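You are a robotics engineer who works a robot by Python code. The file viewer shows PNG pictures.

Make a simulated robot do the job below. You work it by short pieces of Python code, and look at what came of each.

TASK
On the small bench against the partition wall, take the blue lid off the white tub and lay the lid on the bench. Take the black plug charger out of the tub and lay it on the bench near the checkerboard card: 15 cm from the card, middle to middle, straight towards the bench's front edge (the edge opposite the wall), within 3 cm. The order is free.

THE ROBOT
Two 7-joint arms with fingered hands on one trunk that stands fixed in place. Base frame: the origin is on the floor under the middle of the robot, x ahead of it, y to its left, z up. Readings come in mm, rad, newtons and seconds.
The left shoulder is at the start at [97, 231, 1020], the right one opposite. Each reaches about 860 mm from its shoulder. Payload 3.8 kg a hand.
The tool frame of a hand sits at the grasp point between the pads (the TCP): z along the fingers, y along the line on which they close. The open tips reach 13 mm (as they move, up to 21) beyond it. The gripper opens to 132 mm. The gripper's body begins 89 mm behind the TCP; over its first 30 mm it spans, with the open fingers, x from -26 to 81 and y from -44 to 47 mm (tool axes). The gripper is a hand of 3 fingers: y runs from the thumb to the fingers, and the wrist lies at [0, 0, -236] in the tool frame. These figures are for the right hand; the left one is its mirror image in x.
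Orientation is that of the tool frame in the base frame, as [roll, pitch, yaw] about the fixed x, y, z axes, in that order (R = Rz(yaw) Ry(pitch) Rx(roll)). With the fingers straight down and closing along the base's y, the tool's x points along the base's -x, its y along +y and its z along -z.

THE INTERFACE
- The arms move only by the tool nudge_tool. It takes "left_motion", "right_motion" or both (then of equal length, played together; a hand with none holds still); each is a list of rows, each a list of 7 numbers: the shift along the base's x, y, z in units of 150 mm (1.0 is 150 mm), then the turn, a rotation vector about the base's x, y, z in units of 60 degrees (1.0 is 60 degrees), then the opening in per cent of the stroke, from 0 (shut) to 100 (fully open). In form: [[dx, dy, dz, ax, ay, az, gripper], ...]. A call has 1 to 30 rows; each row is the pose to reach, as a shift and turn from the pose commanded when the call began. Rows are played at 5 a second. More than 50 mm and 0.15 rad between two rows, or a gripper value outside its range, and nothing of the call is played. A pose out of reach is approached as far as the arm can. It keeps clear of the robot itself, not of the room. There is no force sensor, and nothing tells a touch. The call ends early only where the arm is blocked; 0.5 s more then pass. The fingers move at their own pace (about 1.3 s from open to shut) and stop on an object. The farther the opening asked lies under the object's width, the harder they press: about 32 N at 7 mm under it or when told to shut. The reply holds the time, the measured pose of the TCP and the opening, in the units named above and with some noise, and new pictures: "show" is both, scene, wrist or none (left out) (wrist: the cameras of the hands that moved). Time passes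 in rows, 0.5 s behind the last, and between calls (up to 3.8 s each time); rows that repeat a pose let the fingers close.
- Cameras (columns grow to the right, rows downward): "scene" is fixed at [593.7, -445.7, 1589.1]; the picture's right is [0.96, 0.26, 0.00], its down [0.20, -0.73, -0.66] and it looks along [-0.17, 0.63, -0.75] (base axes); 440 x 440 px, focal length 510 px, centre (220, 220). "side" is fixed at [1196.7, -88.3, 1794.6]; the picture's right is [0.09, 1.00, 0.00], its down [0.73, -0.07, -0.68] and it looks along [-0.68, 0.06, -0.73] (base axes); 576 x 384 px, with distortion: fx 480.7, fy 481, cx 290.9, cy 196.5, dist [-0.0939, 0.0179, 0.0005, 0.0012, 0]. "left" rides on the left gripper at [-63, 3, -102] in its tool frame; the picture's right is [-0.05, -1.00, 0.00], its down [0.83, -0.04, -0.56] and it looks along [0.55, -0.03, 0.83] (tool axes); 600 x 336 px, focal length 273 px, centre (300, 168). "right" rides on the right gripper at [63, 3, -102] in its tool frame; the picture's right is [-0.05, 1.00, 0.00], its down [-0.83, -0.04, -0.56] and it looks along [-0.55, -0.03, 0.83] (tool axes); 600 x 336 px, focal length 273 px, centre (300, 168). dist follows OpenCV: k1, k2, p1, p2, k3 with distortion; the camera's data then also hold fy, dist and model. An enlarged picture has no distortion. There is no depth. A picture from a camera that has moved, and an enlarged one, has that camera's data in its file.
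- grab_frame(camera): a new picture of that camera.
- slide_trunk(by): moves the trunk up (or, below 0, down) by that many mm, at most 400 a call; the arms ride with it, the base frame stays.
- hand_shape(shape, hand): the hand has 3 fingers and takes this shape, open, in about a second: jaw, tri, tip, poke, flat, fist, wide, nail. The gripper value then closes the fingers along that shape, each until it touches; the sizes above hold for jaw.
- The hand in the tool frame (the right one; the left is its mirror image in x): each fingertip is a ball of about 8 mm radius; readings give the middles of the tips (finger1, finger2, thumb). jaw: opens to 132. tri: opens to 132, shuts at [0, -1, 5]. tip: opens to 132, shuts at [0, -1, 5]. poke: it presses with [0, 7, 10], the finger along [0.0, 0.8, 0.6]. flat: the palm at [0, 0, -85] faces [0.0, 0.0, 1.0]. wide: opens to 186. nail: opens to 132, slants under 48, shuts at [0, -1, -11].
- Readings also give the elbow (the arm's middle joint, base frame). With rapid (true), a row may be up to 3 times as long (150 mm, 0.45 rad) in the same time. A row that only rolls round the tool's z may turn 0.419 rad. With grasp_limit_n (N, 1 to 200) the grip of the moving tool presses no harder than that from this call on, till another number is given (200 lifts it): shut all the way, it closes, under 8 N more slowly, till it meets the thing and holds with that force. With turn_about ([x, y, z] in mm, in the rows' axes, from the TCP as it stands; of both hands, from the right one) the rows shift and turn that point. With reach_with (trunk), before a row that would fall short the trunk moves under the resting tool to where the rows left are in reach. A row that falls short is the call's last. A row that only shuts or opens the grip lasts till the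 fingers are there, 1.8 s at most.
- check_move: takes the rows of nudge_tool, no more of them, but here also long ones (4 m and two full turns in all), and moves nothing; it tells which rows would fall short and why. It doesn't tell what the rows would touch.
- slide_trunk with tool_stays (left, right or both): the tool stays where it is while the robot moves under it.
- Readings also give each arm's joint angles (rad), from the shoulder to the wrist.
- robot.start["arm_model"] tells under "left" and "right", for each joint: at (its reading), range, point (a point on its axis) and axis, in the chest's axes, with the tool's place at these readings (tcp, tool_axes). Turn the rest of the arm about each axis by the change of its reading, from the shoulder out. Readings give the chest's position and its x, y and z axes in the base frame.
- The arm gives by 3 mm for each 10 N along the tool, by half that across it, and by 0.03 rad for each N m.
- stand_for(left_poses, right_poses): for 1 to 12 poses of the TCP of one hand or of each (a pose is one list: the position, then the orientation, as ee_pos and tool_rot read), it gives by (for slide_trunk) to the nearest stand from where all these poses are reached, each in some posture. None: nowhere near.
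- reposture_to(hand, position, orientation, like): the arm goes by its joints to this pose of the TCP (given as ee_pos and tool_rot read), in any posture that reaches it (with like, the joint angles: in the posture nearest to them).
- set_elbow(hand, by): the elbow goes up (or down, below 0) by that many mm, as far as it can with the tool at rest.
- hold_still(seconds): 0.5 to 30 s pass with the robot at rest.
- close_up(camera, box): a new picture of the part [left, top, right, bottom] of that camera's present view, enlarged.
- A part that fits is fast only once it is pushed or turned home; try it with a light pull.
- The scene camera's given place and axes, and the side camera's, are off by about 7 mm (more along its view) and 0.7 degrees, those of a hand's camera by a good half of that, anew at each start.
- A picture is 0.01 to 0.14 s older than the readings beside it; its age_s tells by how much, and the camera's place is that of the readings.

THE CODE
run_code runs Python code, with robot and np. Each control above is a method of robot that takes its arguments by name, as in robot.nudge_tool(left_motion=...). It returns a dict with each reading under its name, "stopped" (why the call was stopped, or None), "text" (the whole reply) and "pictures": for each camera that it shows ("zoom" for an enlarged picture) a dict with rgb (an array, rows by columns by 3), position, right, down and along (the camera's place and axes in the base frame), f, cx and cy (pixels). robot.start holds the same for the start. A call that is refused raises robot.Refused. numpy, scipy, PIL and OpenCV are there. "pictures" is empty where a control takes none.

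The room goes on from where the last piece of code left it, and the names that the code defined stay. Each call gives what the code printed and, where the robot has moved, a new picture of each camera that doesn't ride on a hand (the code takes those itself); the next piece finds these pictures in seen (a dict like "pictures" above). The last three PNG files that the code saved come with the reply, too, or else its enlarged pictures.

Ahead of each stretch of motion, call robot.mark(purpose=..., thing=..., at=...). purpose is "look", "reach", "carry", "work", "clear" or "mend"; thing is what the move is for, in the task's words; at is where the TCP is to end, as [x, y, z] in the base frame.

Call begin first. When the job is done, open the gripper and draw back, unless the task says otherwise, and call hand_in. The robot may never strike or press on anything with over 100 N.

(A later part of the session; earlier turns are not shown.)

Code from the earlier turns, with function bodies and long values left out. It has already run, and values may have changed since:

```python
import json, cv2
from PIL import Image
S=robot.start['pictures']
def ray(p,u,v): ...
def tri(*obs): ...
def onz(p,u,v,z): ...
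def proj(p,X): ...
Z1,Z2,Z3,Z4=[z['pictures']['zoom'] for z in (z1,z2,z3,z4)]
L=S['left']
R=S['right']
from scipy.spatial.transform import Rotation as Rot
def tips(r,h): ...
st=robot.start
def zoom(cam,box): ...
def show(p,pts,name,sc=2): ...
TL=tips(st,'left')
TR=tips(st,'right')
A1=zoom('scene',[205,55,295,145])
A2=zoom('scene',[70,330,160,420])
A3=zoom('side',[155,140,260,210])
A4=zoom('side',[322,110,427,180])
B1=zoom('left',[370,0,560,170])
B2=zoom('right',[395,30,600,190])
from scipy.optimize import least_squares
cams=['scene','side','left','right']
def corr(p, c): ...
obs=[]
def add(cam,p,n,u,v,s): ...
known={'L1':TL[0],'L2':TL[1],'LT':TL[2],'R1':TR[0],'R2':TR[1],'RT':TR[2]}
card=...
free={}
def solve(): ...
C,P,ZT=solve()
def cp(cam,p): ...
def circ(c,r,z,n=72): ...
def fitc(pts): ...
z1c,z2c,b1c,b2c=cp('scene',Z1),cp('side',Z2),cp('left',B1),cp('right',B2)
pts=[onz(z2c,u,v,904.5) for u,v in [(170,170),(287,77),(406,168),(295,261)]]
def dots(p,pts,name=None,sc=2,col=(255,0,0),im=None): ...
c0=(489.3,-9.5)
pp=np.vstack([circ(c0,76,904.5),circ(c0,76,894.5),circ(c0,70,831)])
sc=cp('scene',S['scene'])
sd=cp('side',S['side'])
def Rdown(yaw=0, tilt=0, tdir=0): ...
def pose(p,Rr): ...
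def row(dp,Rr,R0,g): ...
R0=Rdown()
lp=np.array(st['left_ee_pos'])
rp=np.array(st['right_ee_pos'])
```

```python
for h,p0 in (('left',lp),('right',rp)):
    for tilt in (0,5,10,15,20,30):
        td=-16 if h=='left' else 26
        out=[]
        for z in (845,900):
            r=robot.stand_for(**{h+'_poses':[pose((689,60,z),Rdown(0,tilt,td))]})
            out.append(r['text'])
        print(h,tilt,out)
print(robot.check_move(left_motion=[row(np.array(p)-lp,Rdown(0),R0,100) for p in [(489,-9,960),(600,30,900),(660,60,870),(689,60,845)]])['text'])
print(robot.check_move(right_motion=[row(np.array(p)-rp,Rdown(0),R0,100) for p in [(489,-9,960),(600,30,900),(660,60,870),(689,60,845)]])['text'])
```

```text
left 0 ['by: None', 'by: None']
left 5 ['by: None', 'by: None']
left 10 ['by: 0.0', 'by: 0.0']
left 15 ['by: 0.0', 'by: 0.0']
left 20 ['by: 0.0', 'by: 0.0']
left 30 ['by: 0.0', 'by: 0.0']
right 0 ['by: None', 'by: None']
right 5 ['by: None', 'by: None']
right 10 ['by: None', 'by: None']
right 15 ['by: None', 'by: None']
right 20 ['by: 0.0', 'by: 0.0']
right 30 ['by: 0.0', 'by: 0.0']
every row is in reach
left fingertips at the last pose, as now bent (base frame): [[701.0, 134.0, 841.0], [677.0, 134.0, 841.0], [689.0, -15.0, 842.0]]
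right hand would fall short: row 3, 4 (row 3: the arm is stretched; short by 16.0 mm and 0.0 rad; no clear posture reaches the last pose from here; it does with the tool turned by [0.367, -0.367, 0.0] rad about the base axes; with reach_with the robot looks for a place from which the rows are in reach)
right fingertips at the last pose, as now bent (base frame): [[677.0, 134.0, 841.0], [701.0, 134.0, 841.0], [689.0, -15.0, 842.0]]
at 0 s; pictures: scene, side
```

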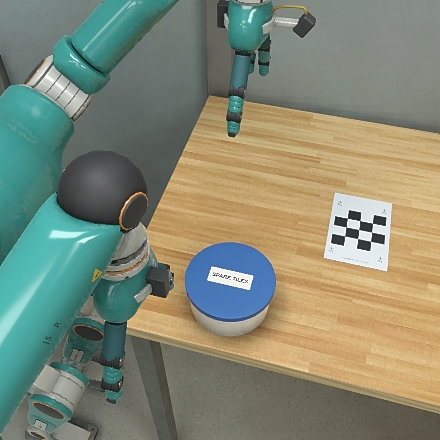

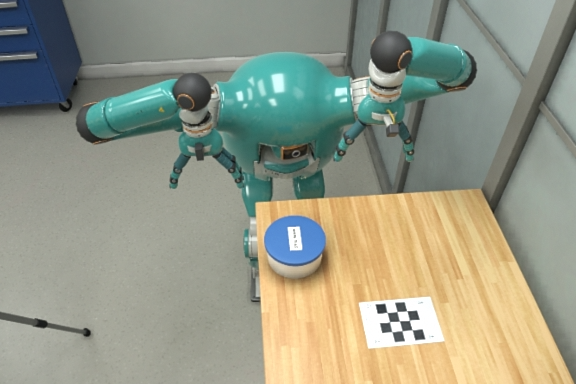

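```python
from scipy.interpolate import CubicSpline, PchipInterpolator
cmd={'left':[lp.copy(),Rdown(),100.],'right':[rp.copy(),Rdown(),100.]}
last={'r':st}
def plan(h,wps,v=36,w=0.11,nmin=2):
    p0,Q0,g0=cmd[h]
    Pp=[p0];V=[np.zeros(3)];G=[g0]
    for p,Q,g in wps:
        Pp.append(np.array(p,float));V.append(V[-1] if Q is None else (Q*Q0.inv()).as_rotvec());G.append(G[-1] if g is None else g)
    Pp,V,G=map(np.array,(Pp,V,G))
    seg=np.maximum(np.maximum(np.linalg.norm(np.diff(Pp,axis=0),axis=1)/v,np.linalg.norm(np.diff(V,axis=0),axis=1)/w),1e-3)
    s=np.r_[0,np.cumsum(seg)]
    f=PchipInterpolator(s,np.c_[Pp,V,G])
    n=max(nmin,int(np.ceil(s[-1]+1.5)))
    while True:
        k=np.arange(n)+.5;vel=np.minimum(1,np.minimum(k,n-k)/2.0)
        t=np.cumsum(vel)/vel.sum()*s[-1]
        X=f(np.minimum(t,s[-1]));D=np.diff(np.vstack([np.r_[p0,0,0,0,g0],X]),axis=0)
        if np.linalg.norm(D[:,:3],axis=1).max()<min(48,v*1.25) and np.linalg.norm(D[:,3:6],axis=1).max()<0.14: break
        n+=1
    rows=[[*map(float,(x[:3]-p0)/150),*map(float,x[3:6]/np.radians(60)),float(np.clip(x[6],0,100))] for x in X]
    return rows,[Pp[-1].copy(),Rot.from_rotvec(V[-1])*Q0,float(G[-1])]
def rep(r,h='left'):
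    print('t',r['time'],'stopped',r['stopped'],'pos',r[h+'_ee_pos'],'rot',r[h+'_tool_rot'],'w',r[h+'_grip_width'],'tips',r[h+'_fingertips'],'q',r[h+'_joint angles'])
def go(h,wps,v=36,w=0.11,nmin=2,show=None,check=True,**kw):
    rows,end=plan(h,wps,v,w,nmin)
    if check:
        t=robot.check_move(**{h+'_motion':rows})['text']
        if 'every row is in reach' not in t: print(t);raise RuntimeError('not in reach')
    a={h+'_motion':rows};a.update(kw)
    if show:a['show']=show
    r=robot.nudge_tool(**a);cmd[h]=end;last['r']=r;rep(r,h)
    if r['stopped']: print(r['text'])
    return r
def grip(h,g,**kw):
    r=robot.nudge_tool(**{h+'_motion':[[0,0,0,0,0,0,g]]},**kw);cmd[h][2]=g;last['r']=r;rep(r,h);return r
LID=np.array([489.0,-9.3])
robot.mark(purpose='reach',thing='blue lid',at=[489,-9,901])
r=robot.hand_shape(shape='wide',hand='left');rep(r)
r=go('left',[((485,20,1000),None,92),((*LID,935),None,88)],show='wrist')
pl=cp('left',r['pictures']['left'])
dots(pl,np.vstack([circ(LID,72.5,904.5),tips(r,'left')]),'a.png')
print(tips(r,'left').round(1))
```

```text
t 0.9 stopped None pos [467.1, 153.9, 1136.0] rot [-3.141, 0.0, -3.141] w 184.9 tips [[-12.1, 101.3, -11.6], [12.7, 100.6, -11.9], [0.0, -102.0, -16.7]] q [2.876, 1.098, -1.532, 1.374, -0.918, 2.011, -0.571]
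t 3.2 stopped None pos [488.1, -8.7, 934.8] rot [-3.141, 0.0, -3.141] w 162.5 tips [[-11.9, 89.1, -5.2], [11.5, 90.1, -4.8], [0.1, -91.5, -6.5]] q [2.62, 0.77, -1.616, 1.56, -1.049, 1.51, -0.284]
[[ 499.9   80.4  939.9]
 [ 476.5   81.4  939.5]
 [ 488.1 -100.2  941.4]]
at 3 s; pictures: scene, side, a.png
```

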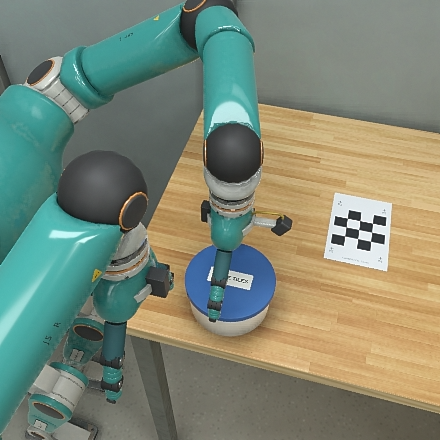

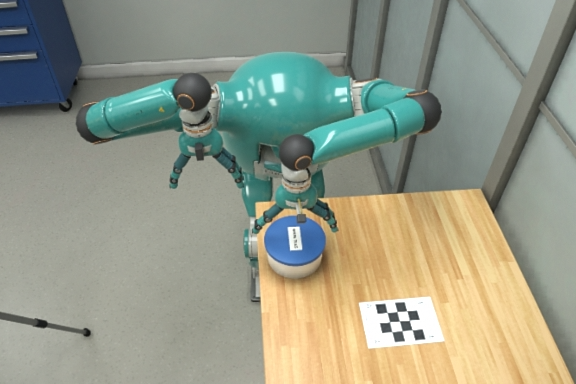

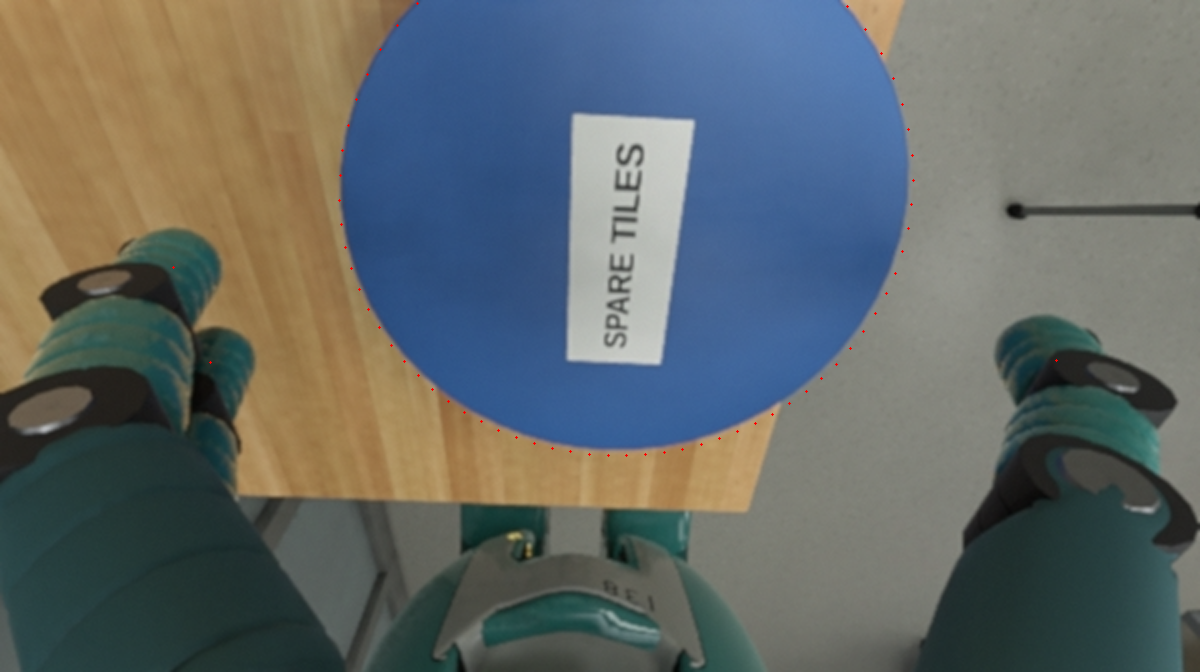

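```python
r=go('left',[((490.0,-9.0,899.5),None,86)],v=16)
r=grip('left',70,grasp_limit_n=15,show='wrist')
print(tips(r,'left').round(1))
Image.fromarray(r['pictures']['left']['rgb']).resize((1200,672),Image.LANCZOS).save('a.png')
G1=zoom('side',[245,195,345,295]);G2=zoom('scene',[170,225,290,345])
show(G1,[],'b.png');show(G2,[],'c.png')
```

```text
t 4.4 stopped None pos [489.7, -9.8, 900.6] rot [-3.141, 0.0, -3.141] w 159.6 tips [[-12.3, 89.4, -4.4], [12.4, 88.7, -3.8], [-0.6, -89.3, -4.9]] q [2.567, 0.768, -1.634, 1.607, -1.098, 1.449, -0.258]
t 5.7 stopped None pos [489.5, -8.5, 901.0] rot [-3.14, 0.0, -3.141] w 144.5 tips [[-12.1, 79.2, 2.4], [12.5, 78.7, 1.8], [0.2, -80.5, 0.0]] q [2.569, 0.77, -1.634, 1.607, -1.098, 1.449, -0.26]
[[501.6  70.7 898.5]
 [477.   70.2 899.1]
 [489.3 -89.  901.1]]
at 6 s; pictures: scene, side, a.png, b.png, c.png
```

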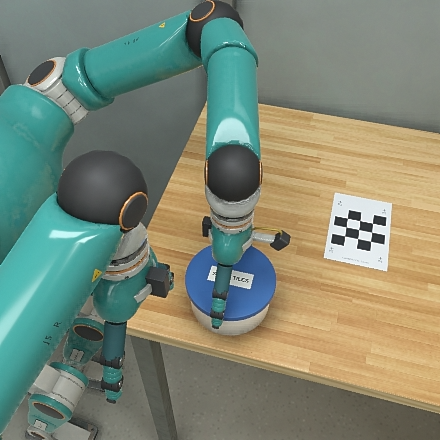

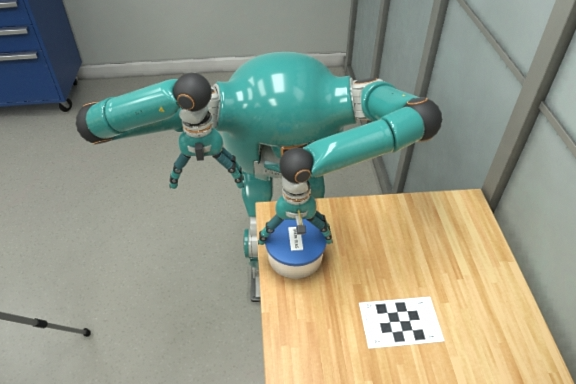

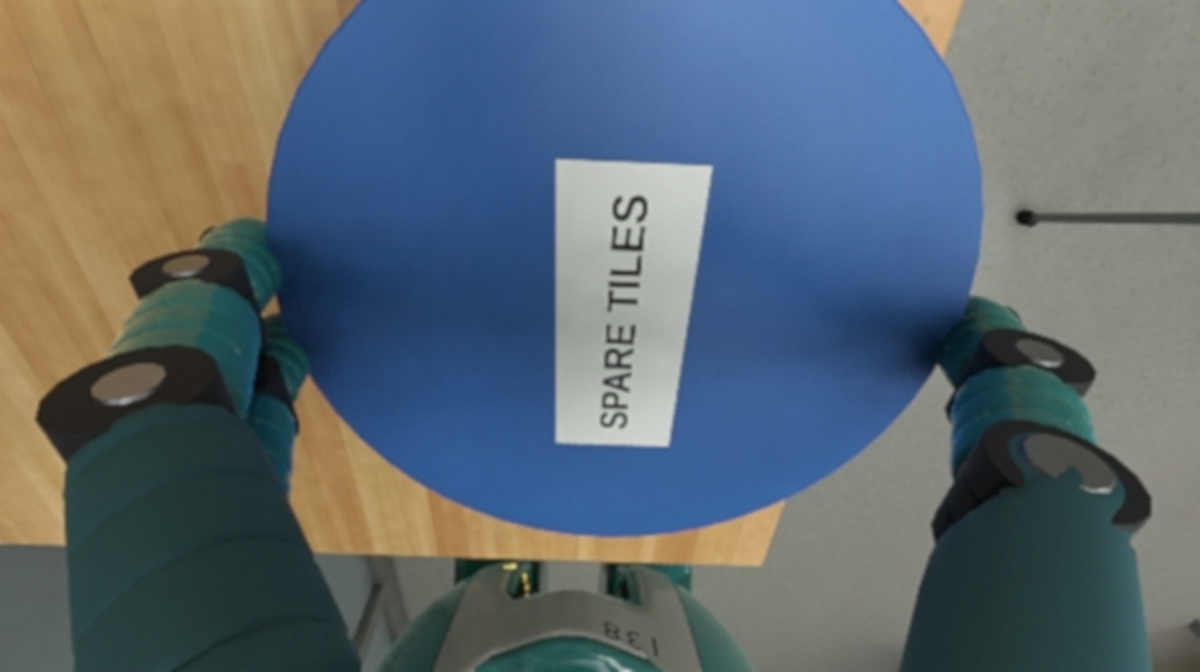

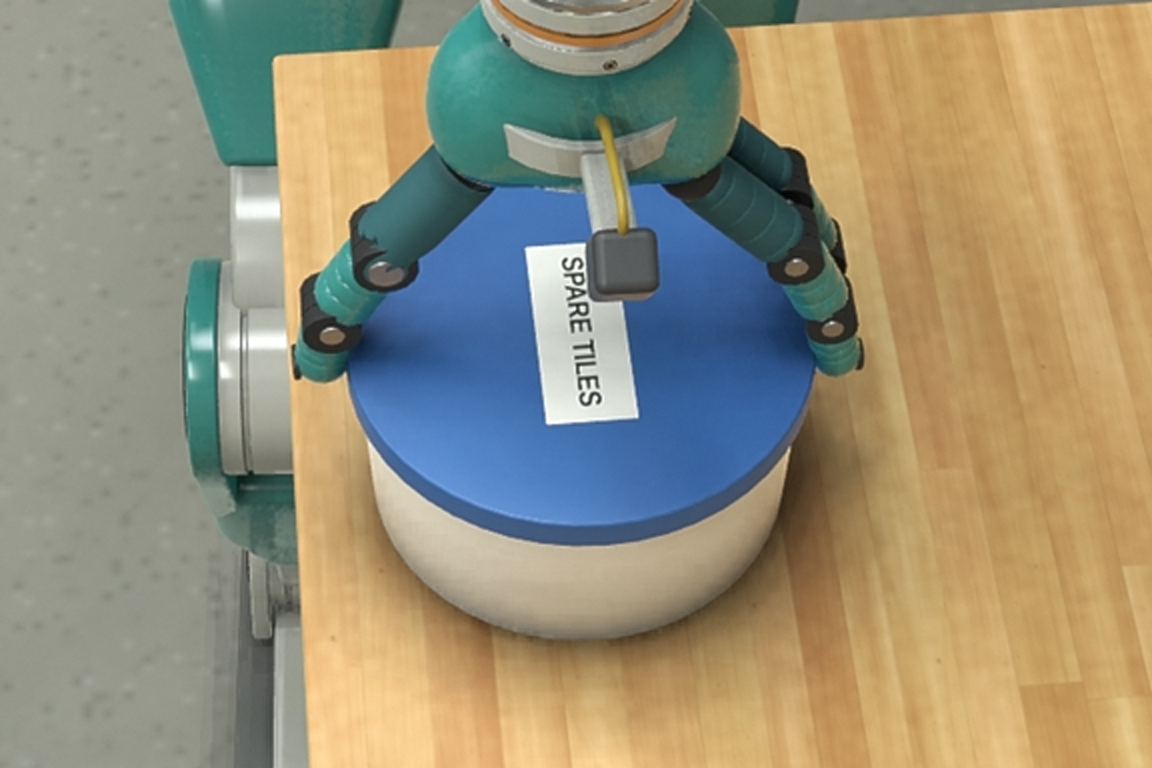

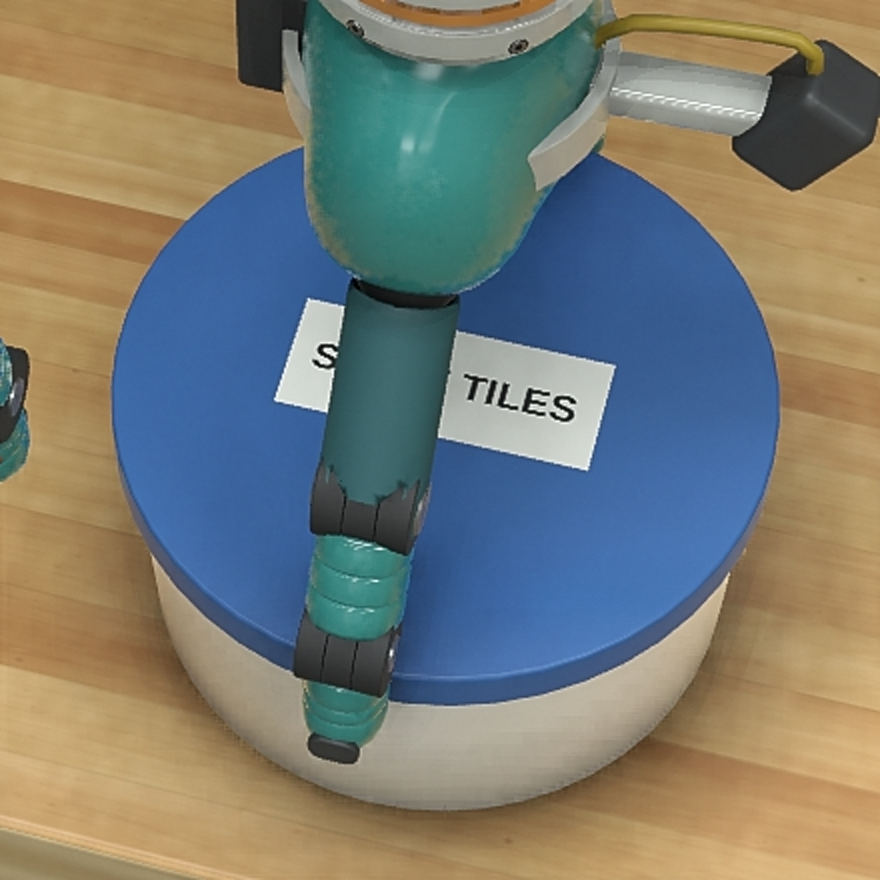

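```python
robot.mark(purpose='carry',thing='blue lid',at=[480,215,838])
r=go('left',[((490.0,-9.0,920),None,None)],v=7)
G1=zoom('side',[245,195,345,295]);G2=zoom('scene',[170,225,290,345])
show(G1,[],'b.png');show(G2,[],'c.png')
```

```text
t 6.9 stopped None pos [490.3, -9.0, 921.2] rot [-3.141, 0.0, -3.141] w 143.2 tips [[-12.1, 79.2, 2.4], [12.5, 78.7, 1.8], [0.2, -80.5, 0.0]] q [2.592, 0.771, -1.613, 1.58, -1.075, 1.492, -0.274]
at 7 s; pictures: scene, side, b.png, c.png
```

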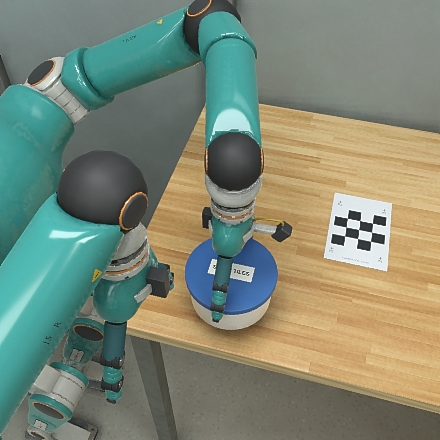

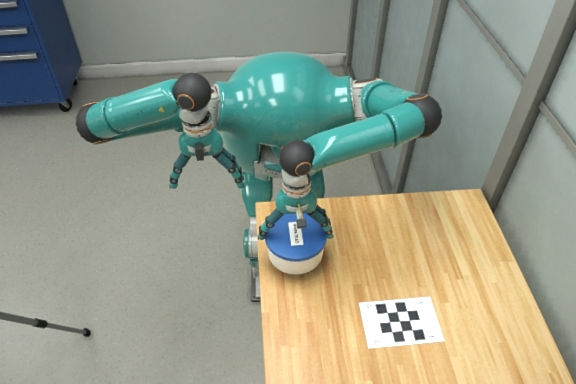

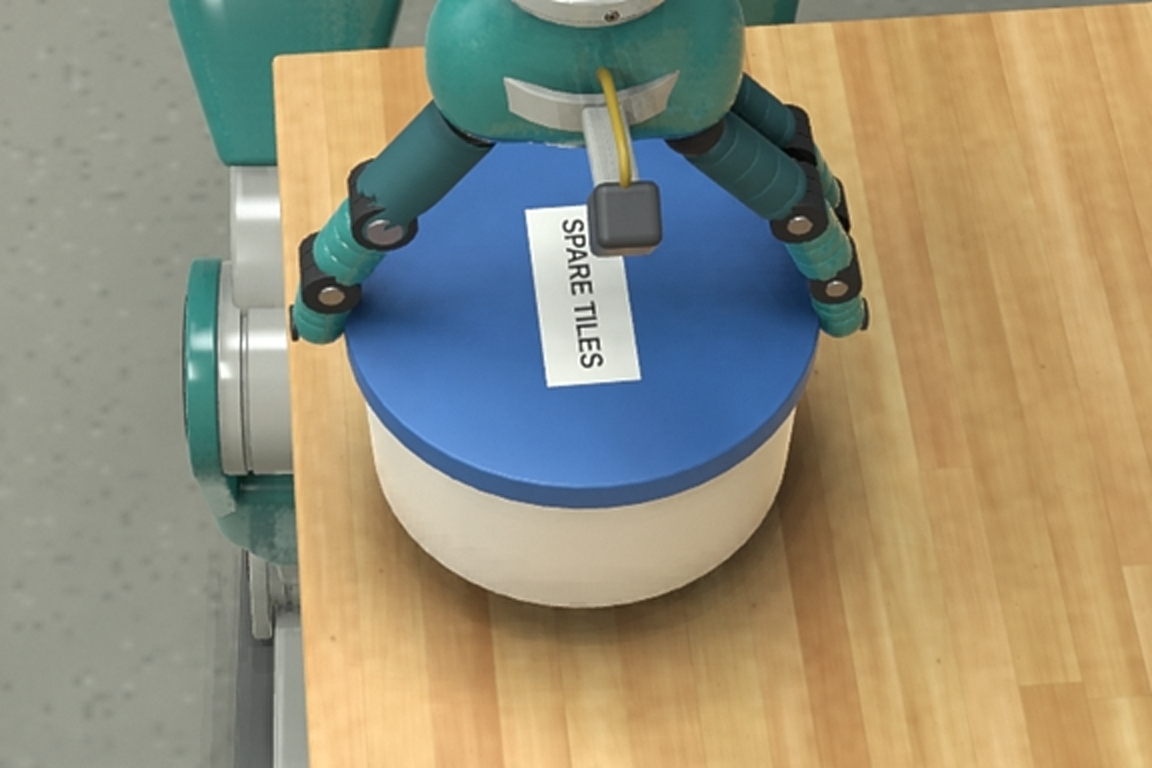

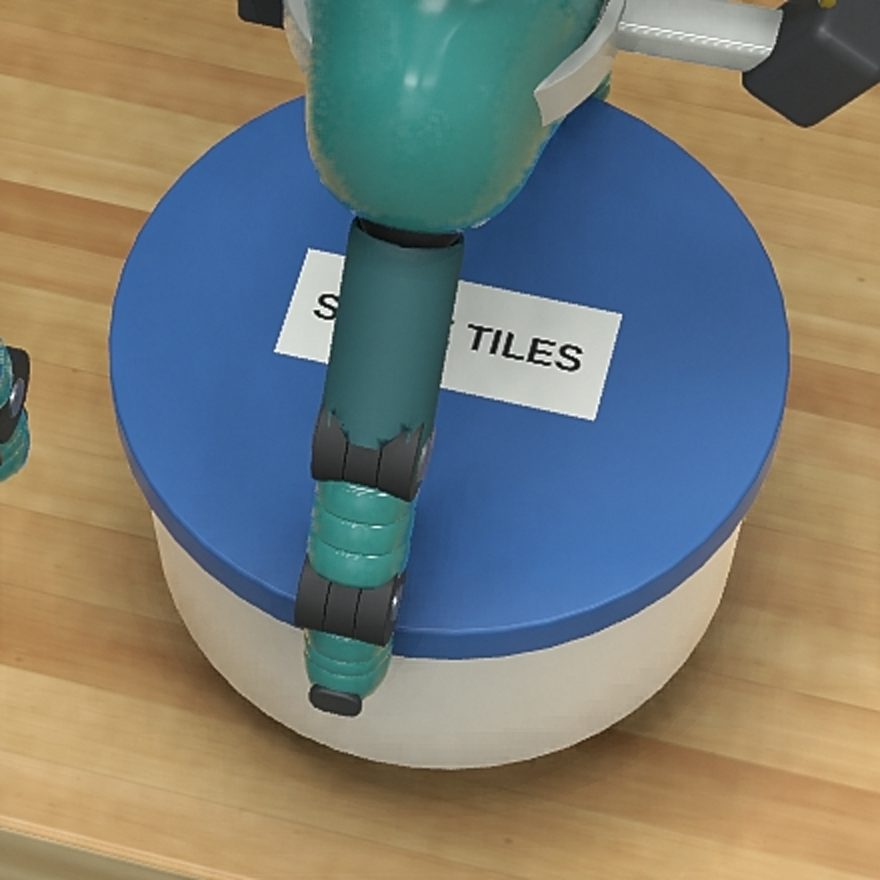

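```python
# tub profile from the start pictures
for rb,zb in ((62,831),(63.5,831)):
    pp=np.vstack([circ(LID,rb,zb,120),circ(LID,69,894,120),circ(LID,72.5,894.5,120)])
Image.fromarray(np.hstack([dots(z1c,pp)[:768],dots(z2c,pp)[:,200:900]])).save('a.png')
def Rside(h,pitch=0):
    h=np.radians(h);pt=np.radians(pitch)
    z=np.array([np.cos(h)*np.cos(pt),np.sin(h)*np.cos(pt),-np.sin(pt)]);y=np.array([np.sin(h),-np.cos(h),0]);x=np.cross(y,z)
    return Rot.from_matrix(np.c_[x,y,z])
for h in (35,45,55,65):
    Q=Rside(h,3);d=Q.as_matrix()[:,2];c=np.array([489.5,-8.5,864])-6*d
    print(h,np.degrees((Q*R0.inv()).magnitude()).round(),(Q*R0.inv()).as_rotvec().round(2))
    print(robot.check_move(right_motion=[row(p-rp,Q,R0,100) for p in (c-120*d+[0,0,10],c)])['text'])
    print(robot.stand_for(right_poses=[pose(c-120*d,Q),pose(c,Q)])['text'])
```

```text
35 155.0 [ 1.82  0.57 -1.92]
right hand would fall short: row 1, 2 (row 1: joint 4, 5 at its end (1 is at the shoulder); short by 77.0 mm and 1.012 rad; another posture of the arm reaches the last pose; with reach_with the robot looks for a place from which the rows are in reach)
right fingertips at the last pose, as now bent (base frame): [[532.0, -70.0, 877.0], [531.0, -70.0, 853.0], [445.0, 52.0, 865.0]]
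by: 100.0
45 148.0 [ 1.71  0.71 -1.8 ]
right hand would fall short: row 1, 2 (row 1: joint 1, 3, 4 at its end (1 is at the shoulder); short by 50.0 mm and 0.681 rad; another posture of the arm reaches the last pose; with reach_with the robot looks for a place from which the rows are in reach)
right fingertips at the last pose, as now bent (base frame): [[542.0, -61.0, 877.0], [541.0, -62.0, 853.0], [435.0, 43.0, 865.0]]
by: 100.0
55 141.0 [ 1.59  0.83 -1.68]
right hand would fall short: row 1, 2 (row 1: joint 1, 3, 5 at its end (1 is at the shoulder); short by 44.0 mm and 0.576 rad; another posture of the arm reaches the last pose; with reach_with the robot looks for a place from which the rows are in reach)
right fingertips at the last pose, as now bent (base frame): [[550.0, -52.0, 877.0], [549.0, -53.0, 853.0], [427.0, 33.0, 865.0]]
by: 0.0
65 134.0 [ 1.48  0.94 -1.56]
every row is in reach
right fingertips at the last pose, as now bent (base frame): [[556.0, -40.0, 877.0], [556.0, -42.0, 853.0], [421.0, 21.0, 865.0]]
by: 0.0
at 7 s; pictures: scene, side, a.png
```

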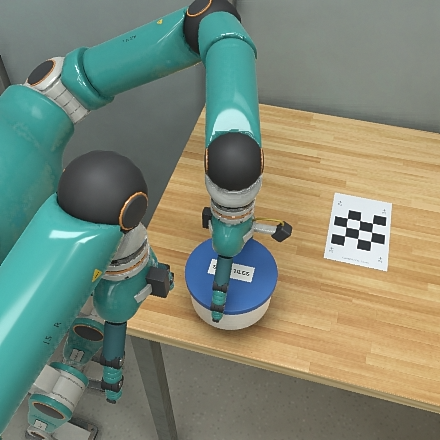

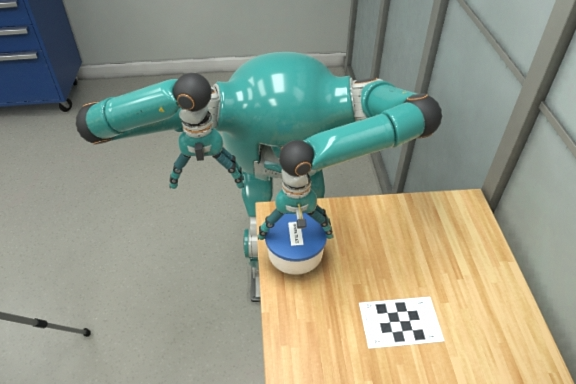

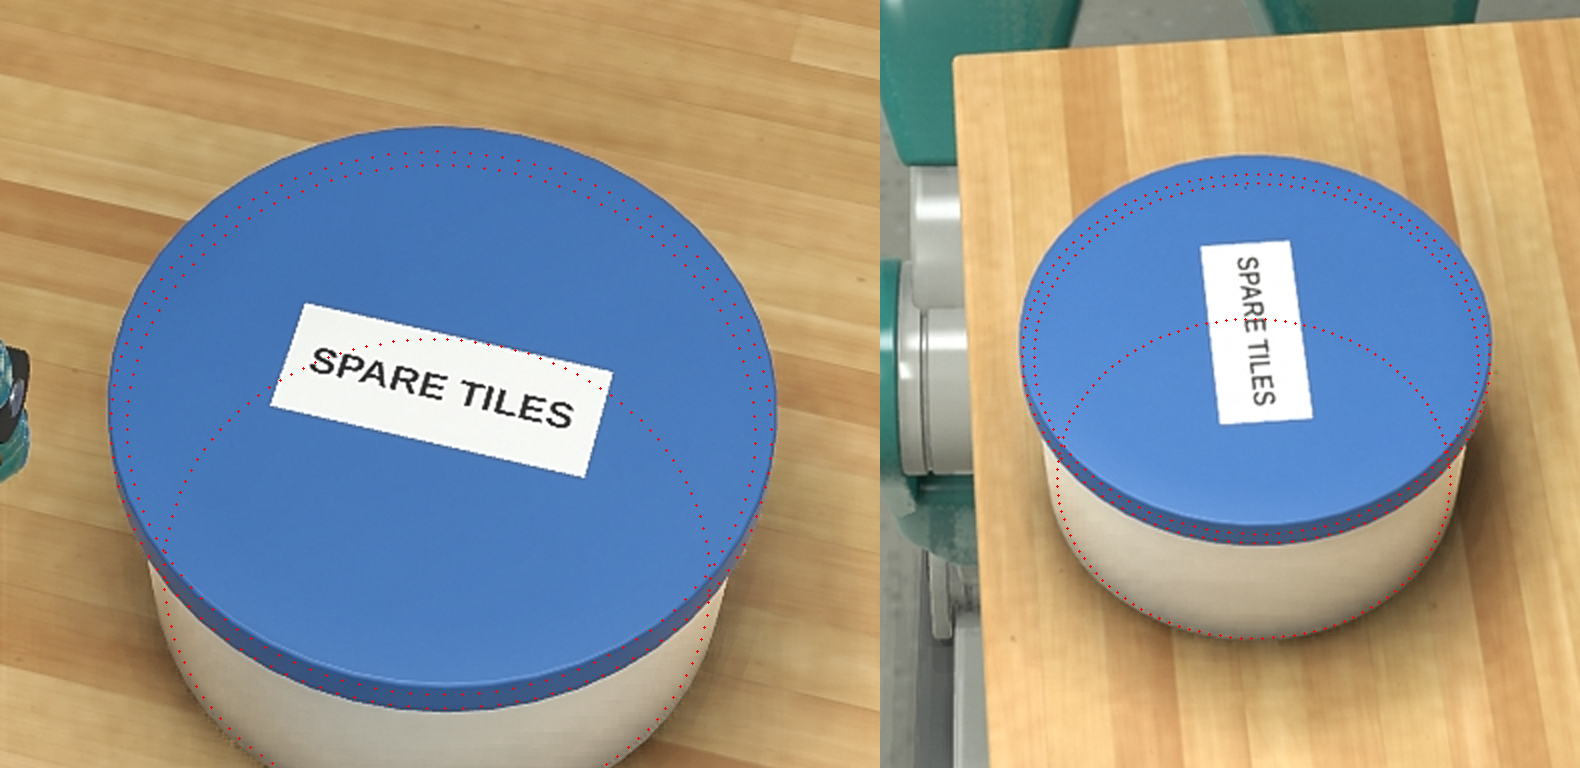

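```python
H1=zoom('scene',[85,225,195,335]);H2=zoom('side',[160,100,250,170])
h1,h2=cp('scene',H1),cp('side',H2)
Rm=R0.as_matrix()
grid=[rp+Rm@np.array([x,0,z]) for x in (-28,-40,-50,-60) for z in (-90,-100,-110,-120,-130,-140)]
dots(h1,grid,'a.png');dots(h2,grid,'b.png')
```

```text
at 7 s; pictures: a.png, b.png
```

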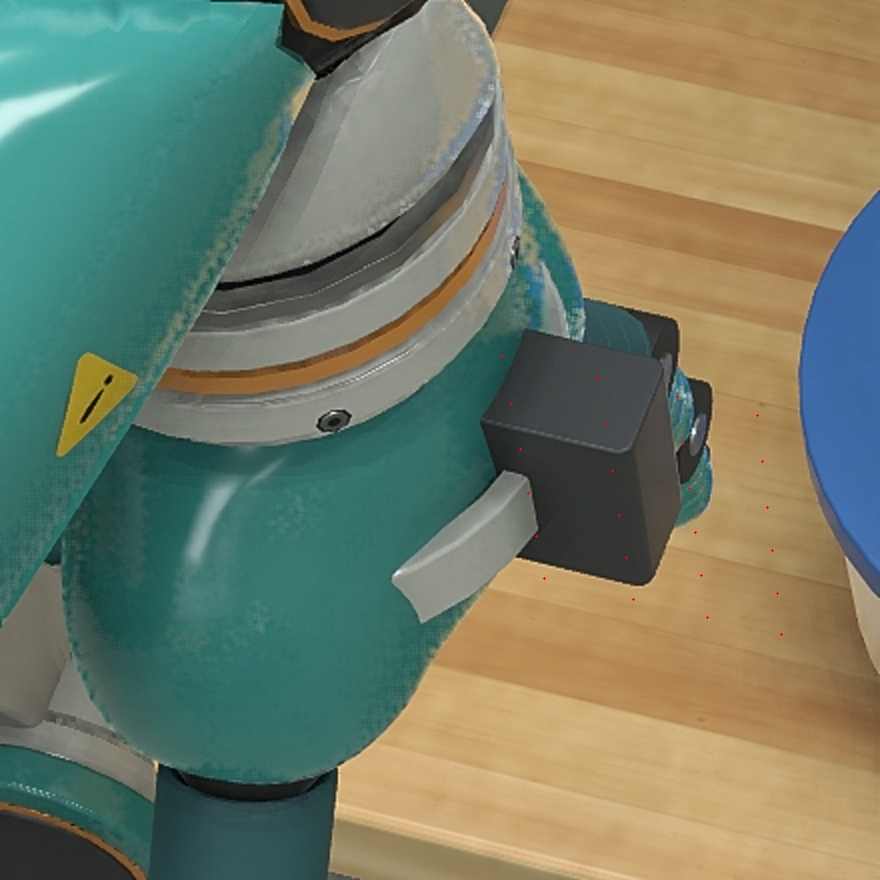

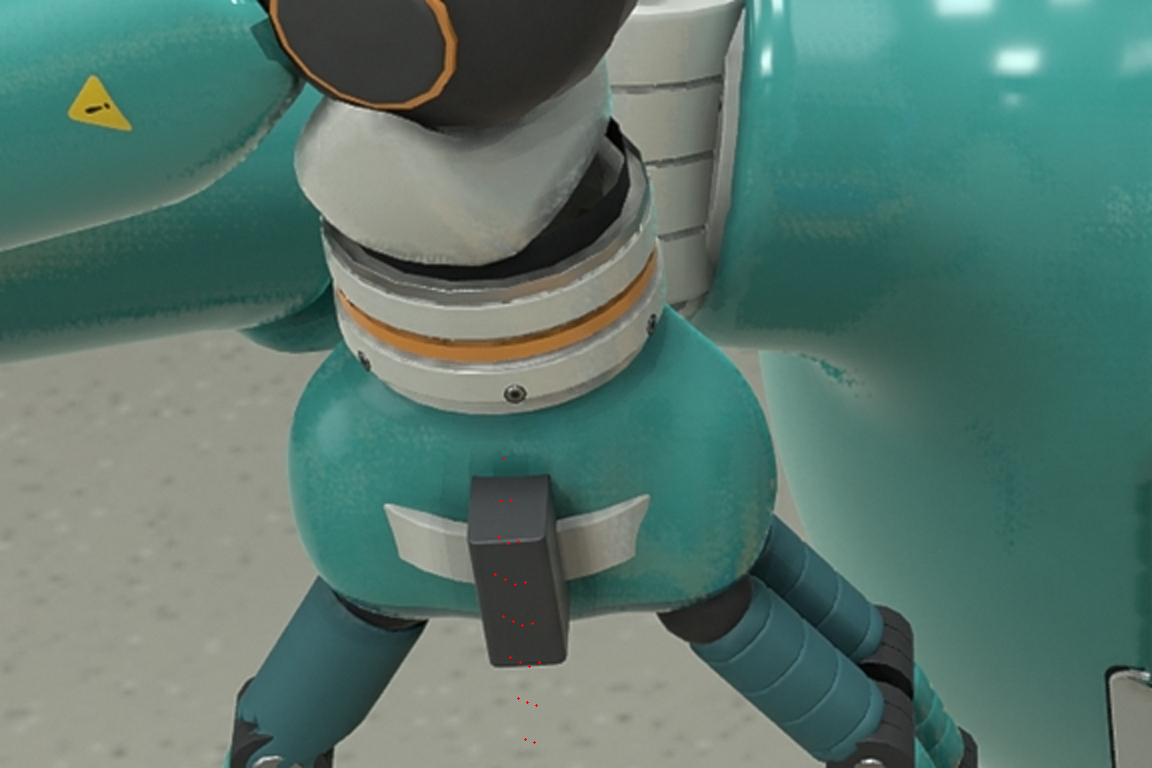

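```python
Rc,Lc=cp('right',R),cp('left',L)
print('tripod foot',tri((sd,87,332),(Rc,402/2,345/2),(Lc,1034/2,173/2)),'joint',tri((sd,40,323),(Rc,306/2,379/2),(Lc,1195/2,161/2)))
TUB=np.array([489.7,-8.3])
Qh=Rside(68,3);dh=Qh.as_matrix()[:,2];ch=np.array([*TUB,862.])-6*dh;ch[2]=862
def handpts(w=186):
    hw=w/2+8;zt=5-(w-132)/3
    pts=[]
    for xs,sg in ((12,1),(-12,1),(0,-1)):
        for t in np.linspace(0,1,8): pts.append((xs,sg*(32+(hw-32)*np.sin(t*np.pi/2)),-88+(zt+88)*t,11))
    for y in (-22,0,22):
        for z in (-110,-125): pts.append((0,y,z,27))
    for z in (-160,-200,-236): pts.append((0,0,z,40))
    pts+= [(-40,0,-109,8),(-40,0,-127,8),(69,3,-110,17)]
    return np.array(pts,float)
def segd(P,a,b):
    a,b=np.array(a,float),np.array(b,float);t=np.clip((P-a)@(b-a)/((b-a)@(b-a)),0,1);return np.linalg.norm(P-a-t[:,None]*(b-a),axis=1)
def clear(p,Q,w):
    H=handpts(w);X=p+H[:,:3]@Q.as_matrix().T;rr=H[:,3]
    db=np.linalg.norm(np.c_[np.maximum(297-X[:,0],0),np.maximum(-100-X[:,1],0),np.maximum(X[:,2]-831,0)],axis=1)-rr
    rad=np.linalg.norm(X[:,:2]-TUB,axis=1)
    dt=np.hypot(np.maximum(rad-67,0),np.maximum(X[:,2]-895,0))-rr
    dl=np.hypot(np.maximum(rad-72.5,0),np.maximum(np.abs(X[:,2]-899.5)-5,0))-rr
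    o=np.array([*TUB,0])
    dh_=np.min([segd(X,o+(0,-80.5,901),o+(0,-77,921))-10,segd(X,o+(0,-77,921),o+(0,-60,950))-12,segd(X,o+(0,-60,950),o+(0,-30,990))-12,segd(X,o+(0,0,1010),o+(0,0,1140))-46],axis=0)-rr
    return [round(float(a.min())) for a in (db,dt,dl,dh_)]
from scipy.spatial.transform import Slerp
sl=Slerp([0,1],Rot.concatenate([R0,Qh]))
pre=ch-75*dh+[0,0,6]
wpsR=[((448,-205,965),sl(0.5),100),(ch-130*dh+[5,0,22],sl(0.93),100),(pre,Qh,95)]
rows,end=plan('right',wpsR,v=36,w=0.125)
print(len(rows))
for rw in rows:
    p=rp+np.array(rw[:3])*150;Q=Rot.from_rotvec(np.array(rw[3:6])*np.radians(60))*R0
    print(p.round(),clear(p,Q,rw[6]*1.86))
print(clear(ch,Qh,160),clear(ch,Qh,134))
print(robot.check_move(right_motion=rows+[row(ch-rp,Qh,R0,90)])['text'])
```

```text
tripod foot (array([ 536.5, -389.9,  742.6]), [153.1, 84.4, 193.5]) joint (array([ 549.6, -491.8,  770.8]), [143.9, 92.8, 171.8])
21
[ 426. -202. 1042.] [214, 155, 144, 49]
[ 429. -203. 1036.] [213, 154, 143, 47]
[ 432. -204. 1027.] [212, 152, 141, 47]
[ 436. -204. 1019.] [209, 150, 139, 50]
[ 439. -204. 1011.] [206, 147, 137, 52]
[ 442. -205. 1003.] [202, 145, 134, 56]
[ 444. -205.  994.] [197, 143, 132, 62]
[ 446. -205.  986.] [192, 141, 130, 71]
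[ 447. -205.  977.] [186, 140, 129, 80]
[ 448. -205.  968.] [180, 139, 128, 91]
[ 448. -204.  959.] [174, 138, 128, 98]
[ 448. -202.  951.] [161, 137, 126, 101]
[ 447. -196.  942.] [144, 134, 124, 102]
[ 446. -189.  933.] [126, 130, 121, 100]
[ 445. -179.  924.] [106, 124, 116, 96]
[ 445. -168.  915.] [87, 117, 109, 91]
[ 444. -155.  905.] [67, 109, 100, 85]
[ 444. -141.  895.] [50, 98, 91, 78]
[ 447. -120.  884.] [37, 83, 77, 66]
[456. -93. 875.] [32, 61, 56, 52]
[459. -83. 872.] [30, 54, 49, 49]
[8, 10, 13, 7] [8, -3, 8, 5]
right hand would fall short: row 14 (row 14: joint 5 at its end (1 is at the shoulder); short by 8.0 mm and 0.105 rad; another posture of the arm reaches the last pose; with reach_with the robot looks for a place from which the rows are in reach)
right fingertips at the last pose, as now bent (base frame): [[558.0, -37.0, 874.0], [558.0, -38.0, 850.0], [419.0, 18.0, 863.0]]
at 7 s; pictures: scene, side
```

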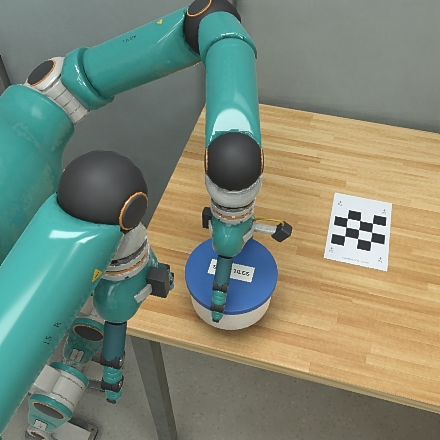

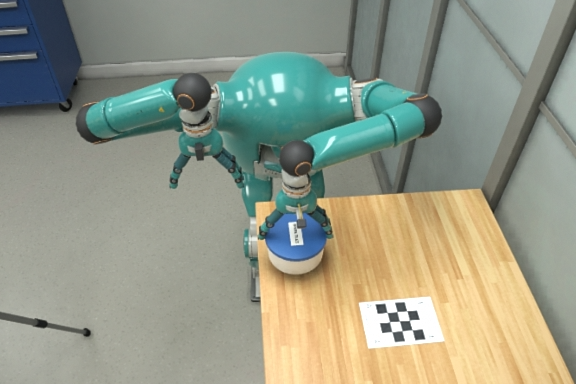

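```python
print('feet',onz(sd,87,332,10).round(),onz(Rc,402/2,345/2,10).round(),onz(Lc,1034/2,173/2,10).round())
AM=robot.start['arm_model']
def fk(h,q,rd=None):
    rd=rd or last['r'];m=AM[h]
    Rr=np.eye(3);t=np.zeros(3);pts=[]
    for a,pt,ax,qq in zip(m['at'],m['point'],m['axis'],q):
        pt=np.array(pt);ax=np.array(ax)/np.linalg.norm(ax);pts.append(Rr@pt+t)
        Rj=Rot.from_rotvec(ax*(qq-a)).as_matrix()
        t=t+Rr@(pt-Rj@pt);Rr=Rr@Rj
    Cc=np.array(rd['chest axes']).T;o=np.array(rd['chest position'])
    return o+Cc@(Rr@np.array(m['tcp'])+t),Rot.from_matrix(Cc@Rr@np.array(m['tool_axes']).T),np.array(pts)@Cc.T+o
q0=np.array(last['r']['right_joint angles'])
p,Q,J=fk('right',q0);print(p,Q.as_euler('xyz'),J.round())
p,Q,J=fk('left',last['r']['left_joint angles']);print(p,Q.as_euler('xyz'))
def ik(h,p,Q,qs,wq=0.3):
    rg=np.array(AM[h]['range'])
    def f(q):
        a,b,_=fk(h,q);return np.r_[a-p,200*(b*Q.inv()).as_rotvec(),wq*(q-qs)]
    s=least_squares(f,np.clip(qs,rg[:,0]+.02,rg[:,1]-.02),bounds=(rg[:,0]+.01,rg[:,1]-.01));return s.x,np.linalg.norm(s.fun[:6])
rng=np.random.default_rng(0);rg=np.array(AM['right']['range']);sols=[]
for i in range(40):
    q,e=ik('right',pre,Qh,rng.uniform(rg[:,0],rg[:,1]) if i else q0)
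    if e<1: sols.append((np.abs(q-q0).max(),np.linalg.norm(q-q0),q))
for a,b,q in sorted(sols,key=lambda s:s[1]): print(round(a,2),round(b,2),q.round(2),fk('right',q)[2][3].round())
```

```text
feet [ 200. -830.   10.] [1127. -734.   10.] [ 204. -832.   10.]
[ 424.42442365 -202.17290437 1044.48457712] [3.14024704e+00 1.09557761e-03 3.14150718e+00] [[  72. -174.  991.]
 [ 102. -232. 1013.]
 [ 161. -301. 1046.]
 [ 313. -442. 1140.]
 [ 363. -375. 1195.]
 [ 424. -202. 1281.]
 [ 424. -202. 1226.]]
[489.20074334  -8.87809929 921.09756073] [3.14115430e+00 2.09393891e-04 3.13975364e+00]
1.83 2.7 [ 0.74  1.38 -0.42  2.3   2.73 -0.18  0.06] [ 188. -538.  907.]
1.83 2.7 [ 0.76  1.4  -0.45  2.3   2.85 -0.18 -0.06] [ 190. -539.  913.]
1.81 2.7 [ 0.72  1.35 -0.39  2.3   2.57 -0.2   0.2 ] [ 185. -536.  898.]
1.76 2.75 [ 0.68  1.28 -0.31  2.29  2.28 -0.25  0.47] [ 179. -531.  877.]
1.82 2.87 [ 0.6   1.04 -0.11  2.29  1.85 -0.49  0.83] [ 160. -500.  808.]
1.83 2.89 [ 0.59  0.88 -0.02  2.29  1.73 -0.66  0.89] [ 152. -472.  771.]
1.82 2.91 [ 0.61  0.6   0.13  2.29  1.59 -0.95  0.93] [ 147. -407.  716.]
1.76 2.95 [ 0.67  0.3   0.29  2.29  1.48 -1.29  0.92] [ 152. -318.  681.]
1.75 2.96 [ 0.68  0.27  0.3   2.29  1.47 -1.31  0.91] [ 153. -311.  679.]
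1.77 3.18 [ 0.95 -0.24  0.71  2.31  1.24 -1.92  0.78] [ 198. -142.  700.]
1.84 3.22 [ 1.01 -0.29  0.79  2.31  1.2  -2.    0.75] [ 206. -123.  710.]
2.37 3.51 [ 1.41  1.64 -1.28  2.32  1.12  0.36  1.73] [ 229. -533. 1010.]
2.6 3.54 [ 2.17  1.6  -2.17  2.32  1.32  0.59  1.55] [ 260. -510. 1069.]
2.77 3.75 [ 2.48  1.48 -2.56  2.3   1.41  0.76  1.49] [ 284. -483. 1106.]
4.03 4.61 [ 1.82  1.64 -1.75  2.33 -1.9  -0.47 -1.52] [ 244. -524. 1040.]
4.1 4.68 [ 1.56  1.65 -1.45  2.33 -1.97 -0.4  -1.46] [ 235. -530. 1021.]
4.13 4.71 [ 1.48  1.64 -1.35  2.33 -2.   -0.38 -1.43] [ 231. -532. 1015.]
2.65 4.73 [ 0.73  1.37 -0.4   2.3  -0.51  0.19 -2.99] [ 186. -537.  901.]
2.65 4.73 [ 0.73  1.37 -0.4   2.3  -0.51  0.19 -2.99] [ 186. -537.  901.]
4.2 4.8 [ 1.31  1.63 -1.15  2.32 -2.07 -0.33 -1.36] [ 225. -536. 1001.]
3.26 4.87 [ 0.78  1.42 -0.48  2.3  -0.13  0.17  2.93] [ 193. -540.  920.]
3.33 4.96 [ 0.77  1.41 -0.47  2.3  -0.2   0.17  2.99] [ 192. -539.  917.]
3.49 5.22 [ 0.6   0.96 -0.07  2.29 -1.35  0.57 -2.28] [ 156. -488.  790.]
3.71 5.26 [-0.4   2.56  0.29  2.22 -1.58 -1.02 -1.57] [ 290. -422. 1146.]
3.38 5.29 [-0.95  2.23  1.    2.19  1.3   0.6   1.65] [ 245. -501. 1069.]
3.38 5.3 [-0.95  2.23  1.01  2.19  1.3   0.6   1.65] [ 245. -501. 1069.]
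3.61 5.44 [ 0.59  0.75  0.05  2.29 -1.48  0.79 -2.22] [ 148. -444.  743.]
3.66 5.55 [ 0.6   0.64  0.11  2.29 -1.53  0.91 -2.21] [ 147. -416.  723.]
3.67 5.58 [ 0.6   0.62  0.12  2.29 -1.54  0.94 -2.21] [ 147. -410.  719.]
4.98 5.58 [ 0.85  1.48 -0.59  2.3  -2.85 -0.17 -0.62] [ 199. -541.  939.]
4.98 5.58 [ 0.85  1.48 -0.59  2.3  -2.85 -0.17 -0.62] [ 199. -541.  939.]
3.78 5.87 [ 0.66  0.34  0.26  2.29 -1.65  1.24 -2.22] [ 151. -332.  684.]
3.88 6.19 [ 0.75  0.07  0.43  2.3  -1.75  1.54 -2.26] [ 166. -245.  674.]
4.04 6.2 [-1.14  2.2   1.21  2.18 -1.91 -0.54 -1.45] [ 237. -509. 1054.]
4.07 6.72 [ 1.01 -0.29  0.79  2.31 -1.94  2.   -2.39] [ 206. -123.  710.]
at 7 s; pictures: none, as the robot has not moved
```

```python
def jpath(h,qa,qb,n):
    k=np.arange(n)+.5;vel=np.minimum(1,np.minimum(k,n-k)/2.0);t=np.cumsum(vel)/vel.sum()
    return [fk(h,qa+(qb-qa)*s)[:2] for s in t]
for qs in ([0.68,1.28,-0.31,2.29,2.28,-0.25,0.47],[0.6,1.04,-0.11,2.29,1.85,-0.49,0.83],[0.61,0.6,0.13,2.29,1.59,-0.95,0.93]):
    qb,e=ik('right',pre,Qh,np.array(qs))
    path=jpath('right',q0,qb,22)
    rows=[row(p-rp,Q,R0,100) for p,Q in path]
    print(qb.round(2),np.min([clear(p,Q,186) for p,Q in path],axis=0))
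    print(np.array([p for p,Q in path])[::3].round().tolist())
    print(robot.check_move(right_motion=rows+[row(ch-rp,Qh,R0,90)])['text'])
```

```text
[ 0.68  1.28 -0.31  2.29  2.28 -0.25  0.47] [  9   4  -5 -26]
[[425.0, -198.0, 1039.0], [429.0, -150.0, 983.0], [424.0, -103.0, 939.0], [419.0, -67.0, 911.0], [420.0, -46.0, 897.0], [430.0, -42.0, 889.0], [447.0, -60.0, 880.0], [459.0, -83.0, 872.0]]
every row is in reach
right fingertips at the last pose, as now bent (base frame): [[558.0, -37.0, 874.0], [558.0, -38.0, 850.0], [419.0, 18.0, 863.0]]
[ 0.6   1.04 -0.11  2.29  1.85 -0.49  0.82] [ -5  -8 -11 -26]
[[426.0, -198.0, 1039.0], [438.0, -149.0, 981.0], [438.0, -100.0, 931.0], [433.0, -61.0, 897.0], [432.0, -37.0, 880.0], [437.0, -34.0, 874.0], [450.0, -55.0, 873.0], [459.0, -83.0, 872.0]]
every row is in reach
right fingertips at the last pose, as now bent (base frame): [[558.0, -37.0, 874.0], [558.0, -38.0, 850.0], [419.0, 18.0, 863.0]]
[ 0.61  0.6   0.13  2.29  1.59 -0.95  0.93] [  1  -3 -11 -28]
[[426.0, -197.0, 1039.0], [436.0, -142.0, 983.0], [430.0, -86.0, 932.0], [419.0, -40.0, 900.0], [413.0, -12.0, 887.0], [422.0, -10.0, 886.0], [444.0, -42.0, 881.0], [459.0, -83.0, 872.0]]
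every row is in reach
right fingertips at the last pose, as now bent (base frame): [[558.0, -37.0, 874.0], [558.0, -38.0, 850.0], [419.0, 18.0, 863.0]]
at 7 s; pictures: scene, side
```

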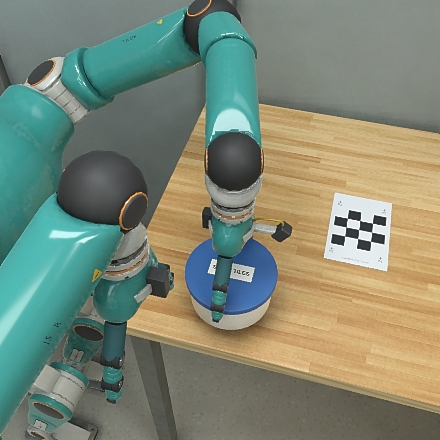

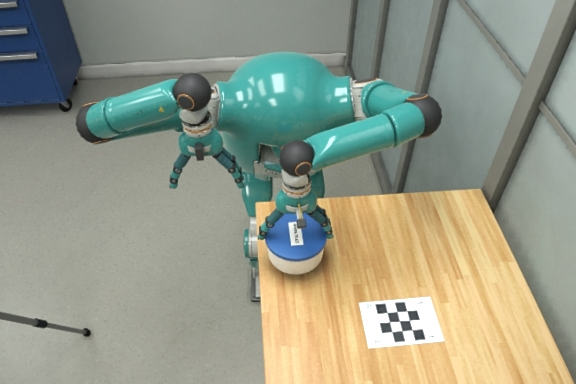

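```python
cands={}
for iq,qs in enumerate(([0.6,1.04,-0.11,2.29,1.85,-0.49,0.83],[0.61,0.6,0.13,2.29,1.59,-0.95,0.93])):
    qb,e=ik('right',pre,Qh,np.array(qs))
    n=23;path=jpath('right',q0,qb,n)
    k=np.arange(n)+.5;vel=np.minimum(1,np.minimum(k,n-k)/2.0);t=np.cumsum(vel)/vel.sum()
    for al in (0,0.3):
        ps=[(al*p+(1-al)*(rp+(pre-rp)*s),Q) for (p,Q),s in zip(path,t)]
        rows=[row(p-rp,Q,R0,100) for p,Q in ps]
        mx=max((ps[i+1][1]*ps[i][1].inv()).magnitude() for i in range(n-1))
        print(iq,al,np.min([clear(p,Q,186) for p,Q in ps],axis=0),round(mx,3))
        print(robot.check_move(right_motion=rows+[row(ch-rp,Qh,R0,90)])['text'].split('\n')[0])
        cands[iq,al]=ps
```

```text
0 0 [31 57 49 18] 0.127
every row is in reach
0 0.3 [27 39 30 -7] 0.127
every row is in reach
1 0 [30 54 47 11] 0.146
every row is in reach
1 0.3 [ 26  32  22 -20] 0.146
every row is in reach
at 7 s; pictures: scene, side
```

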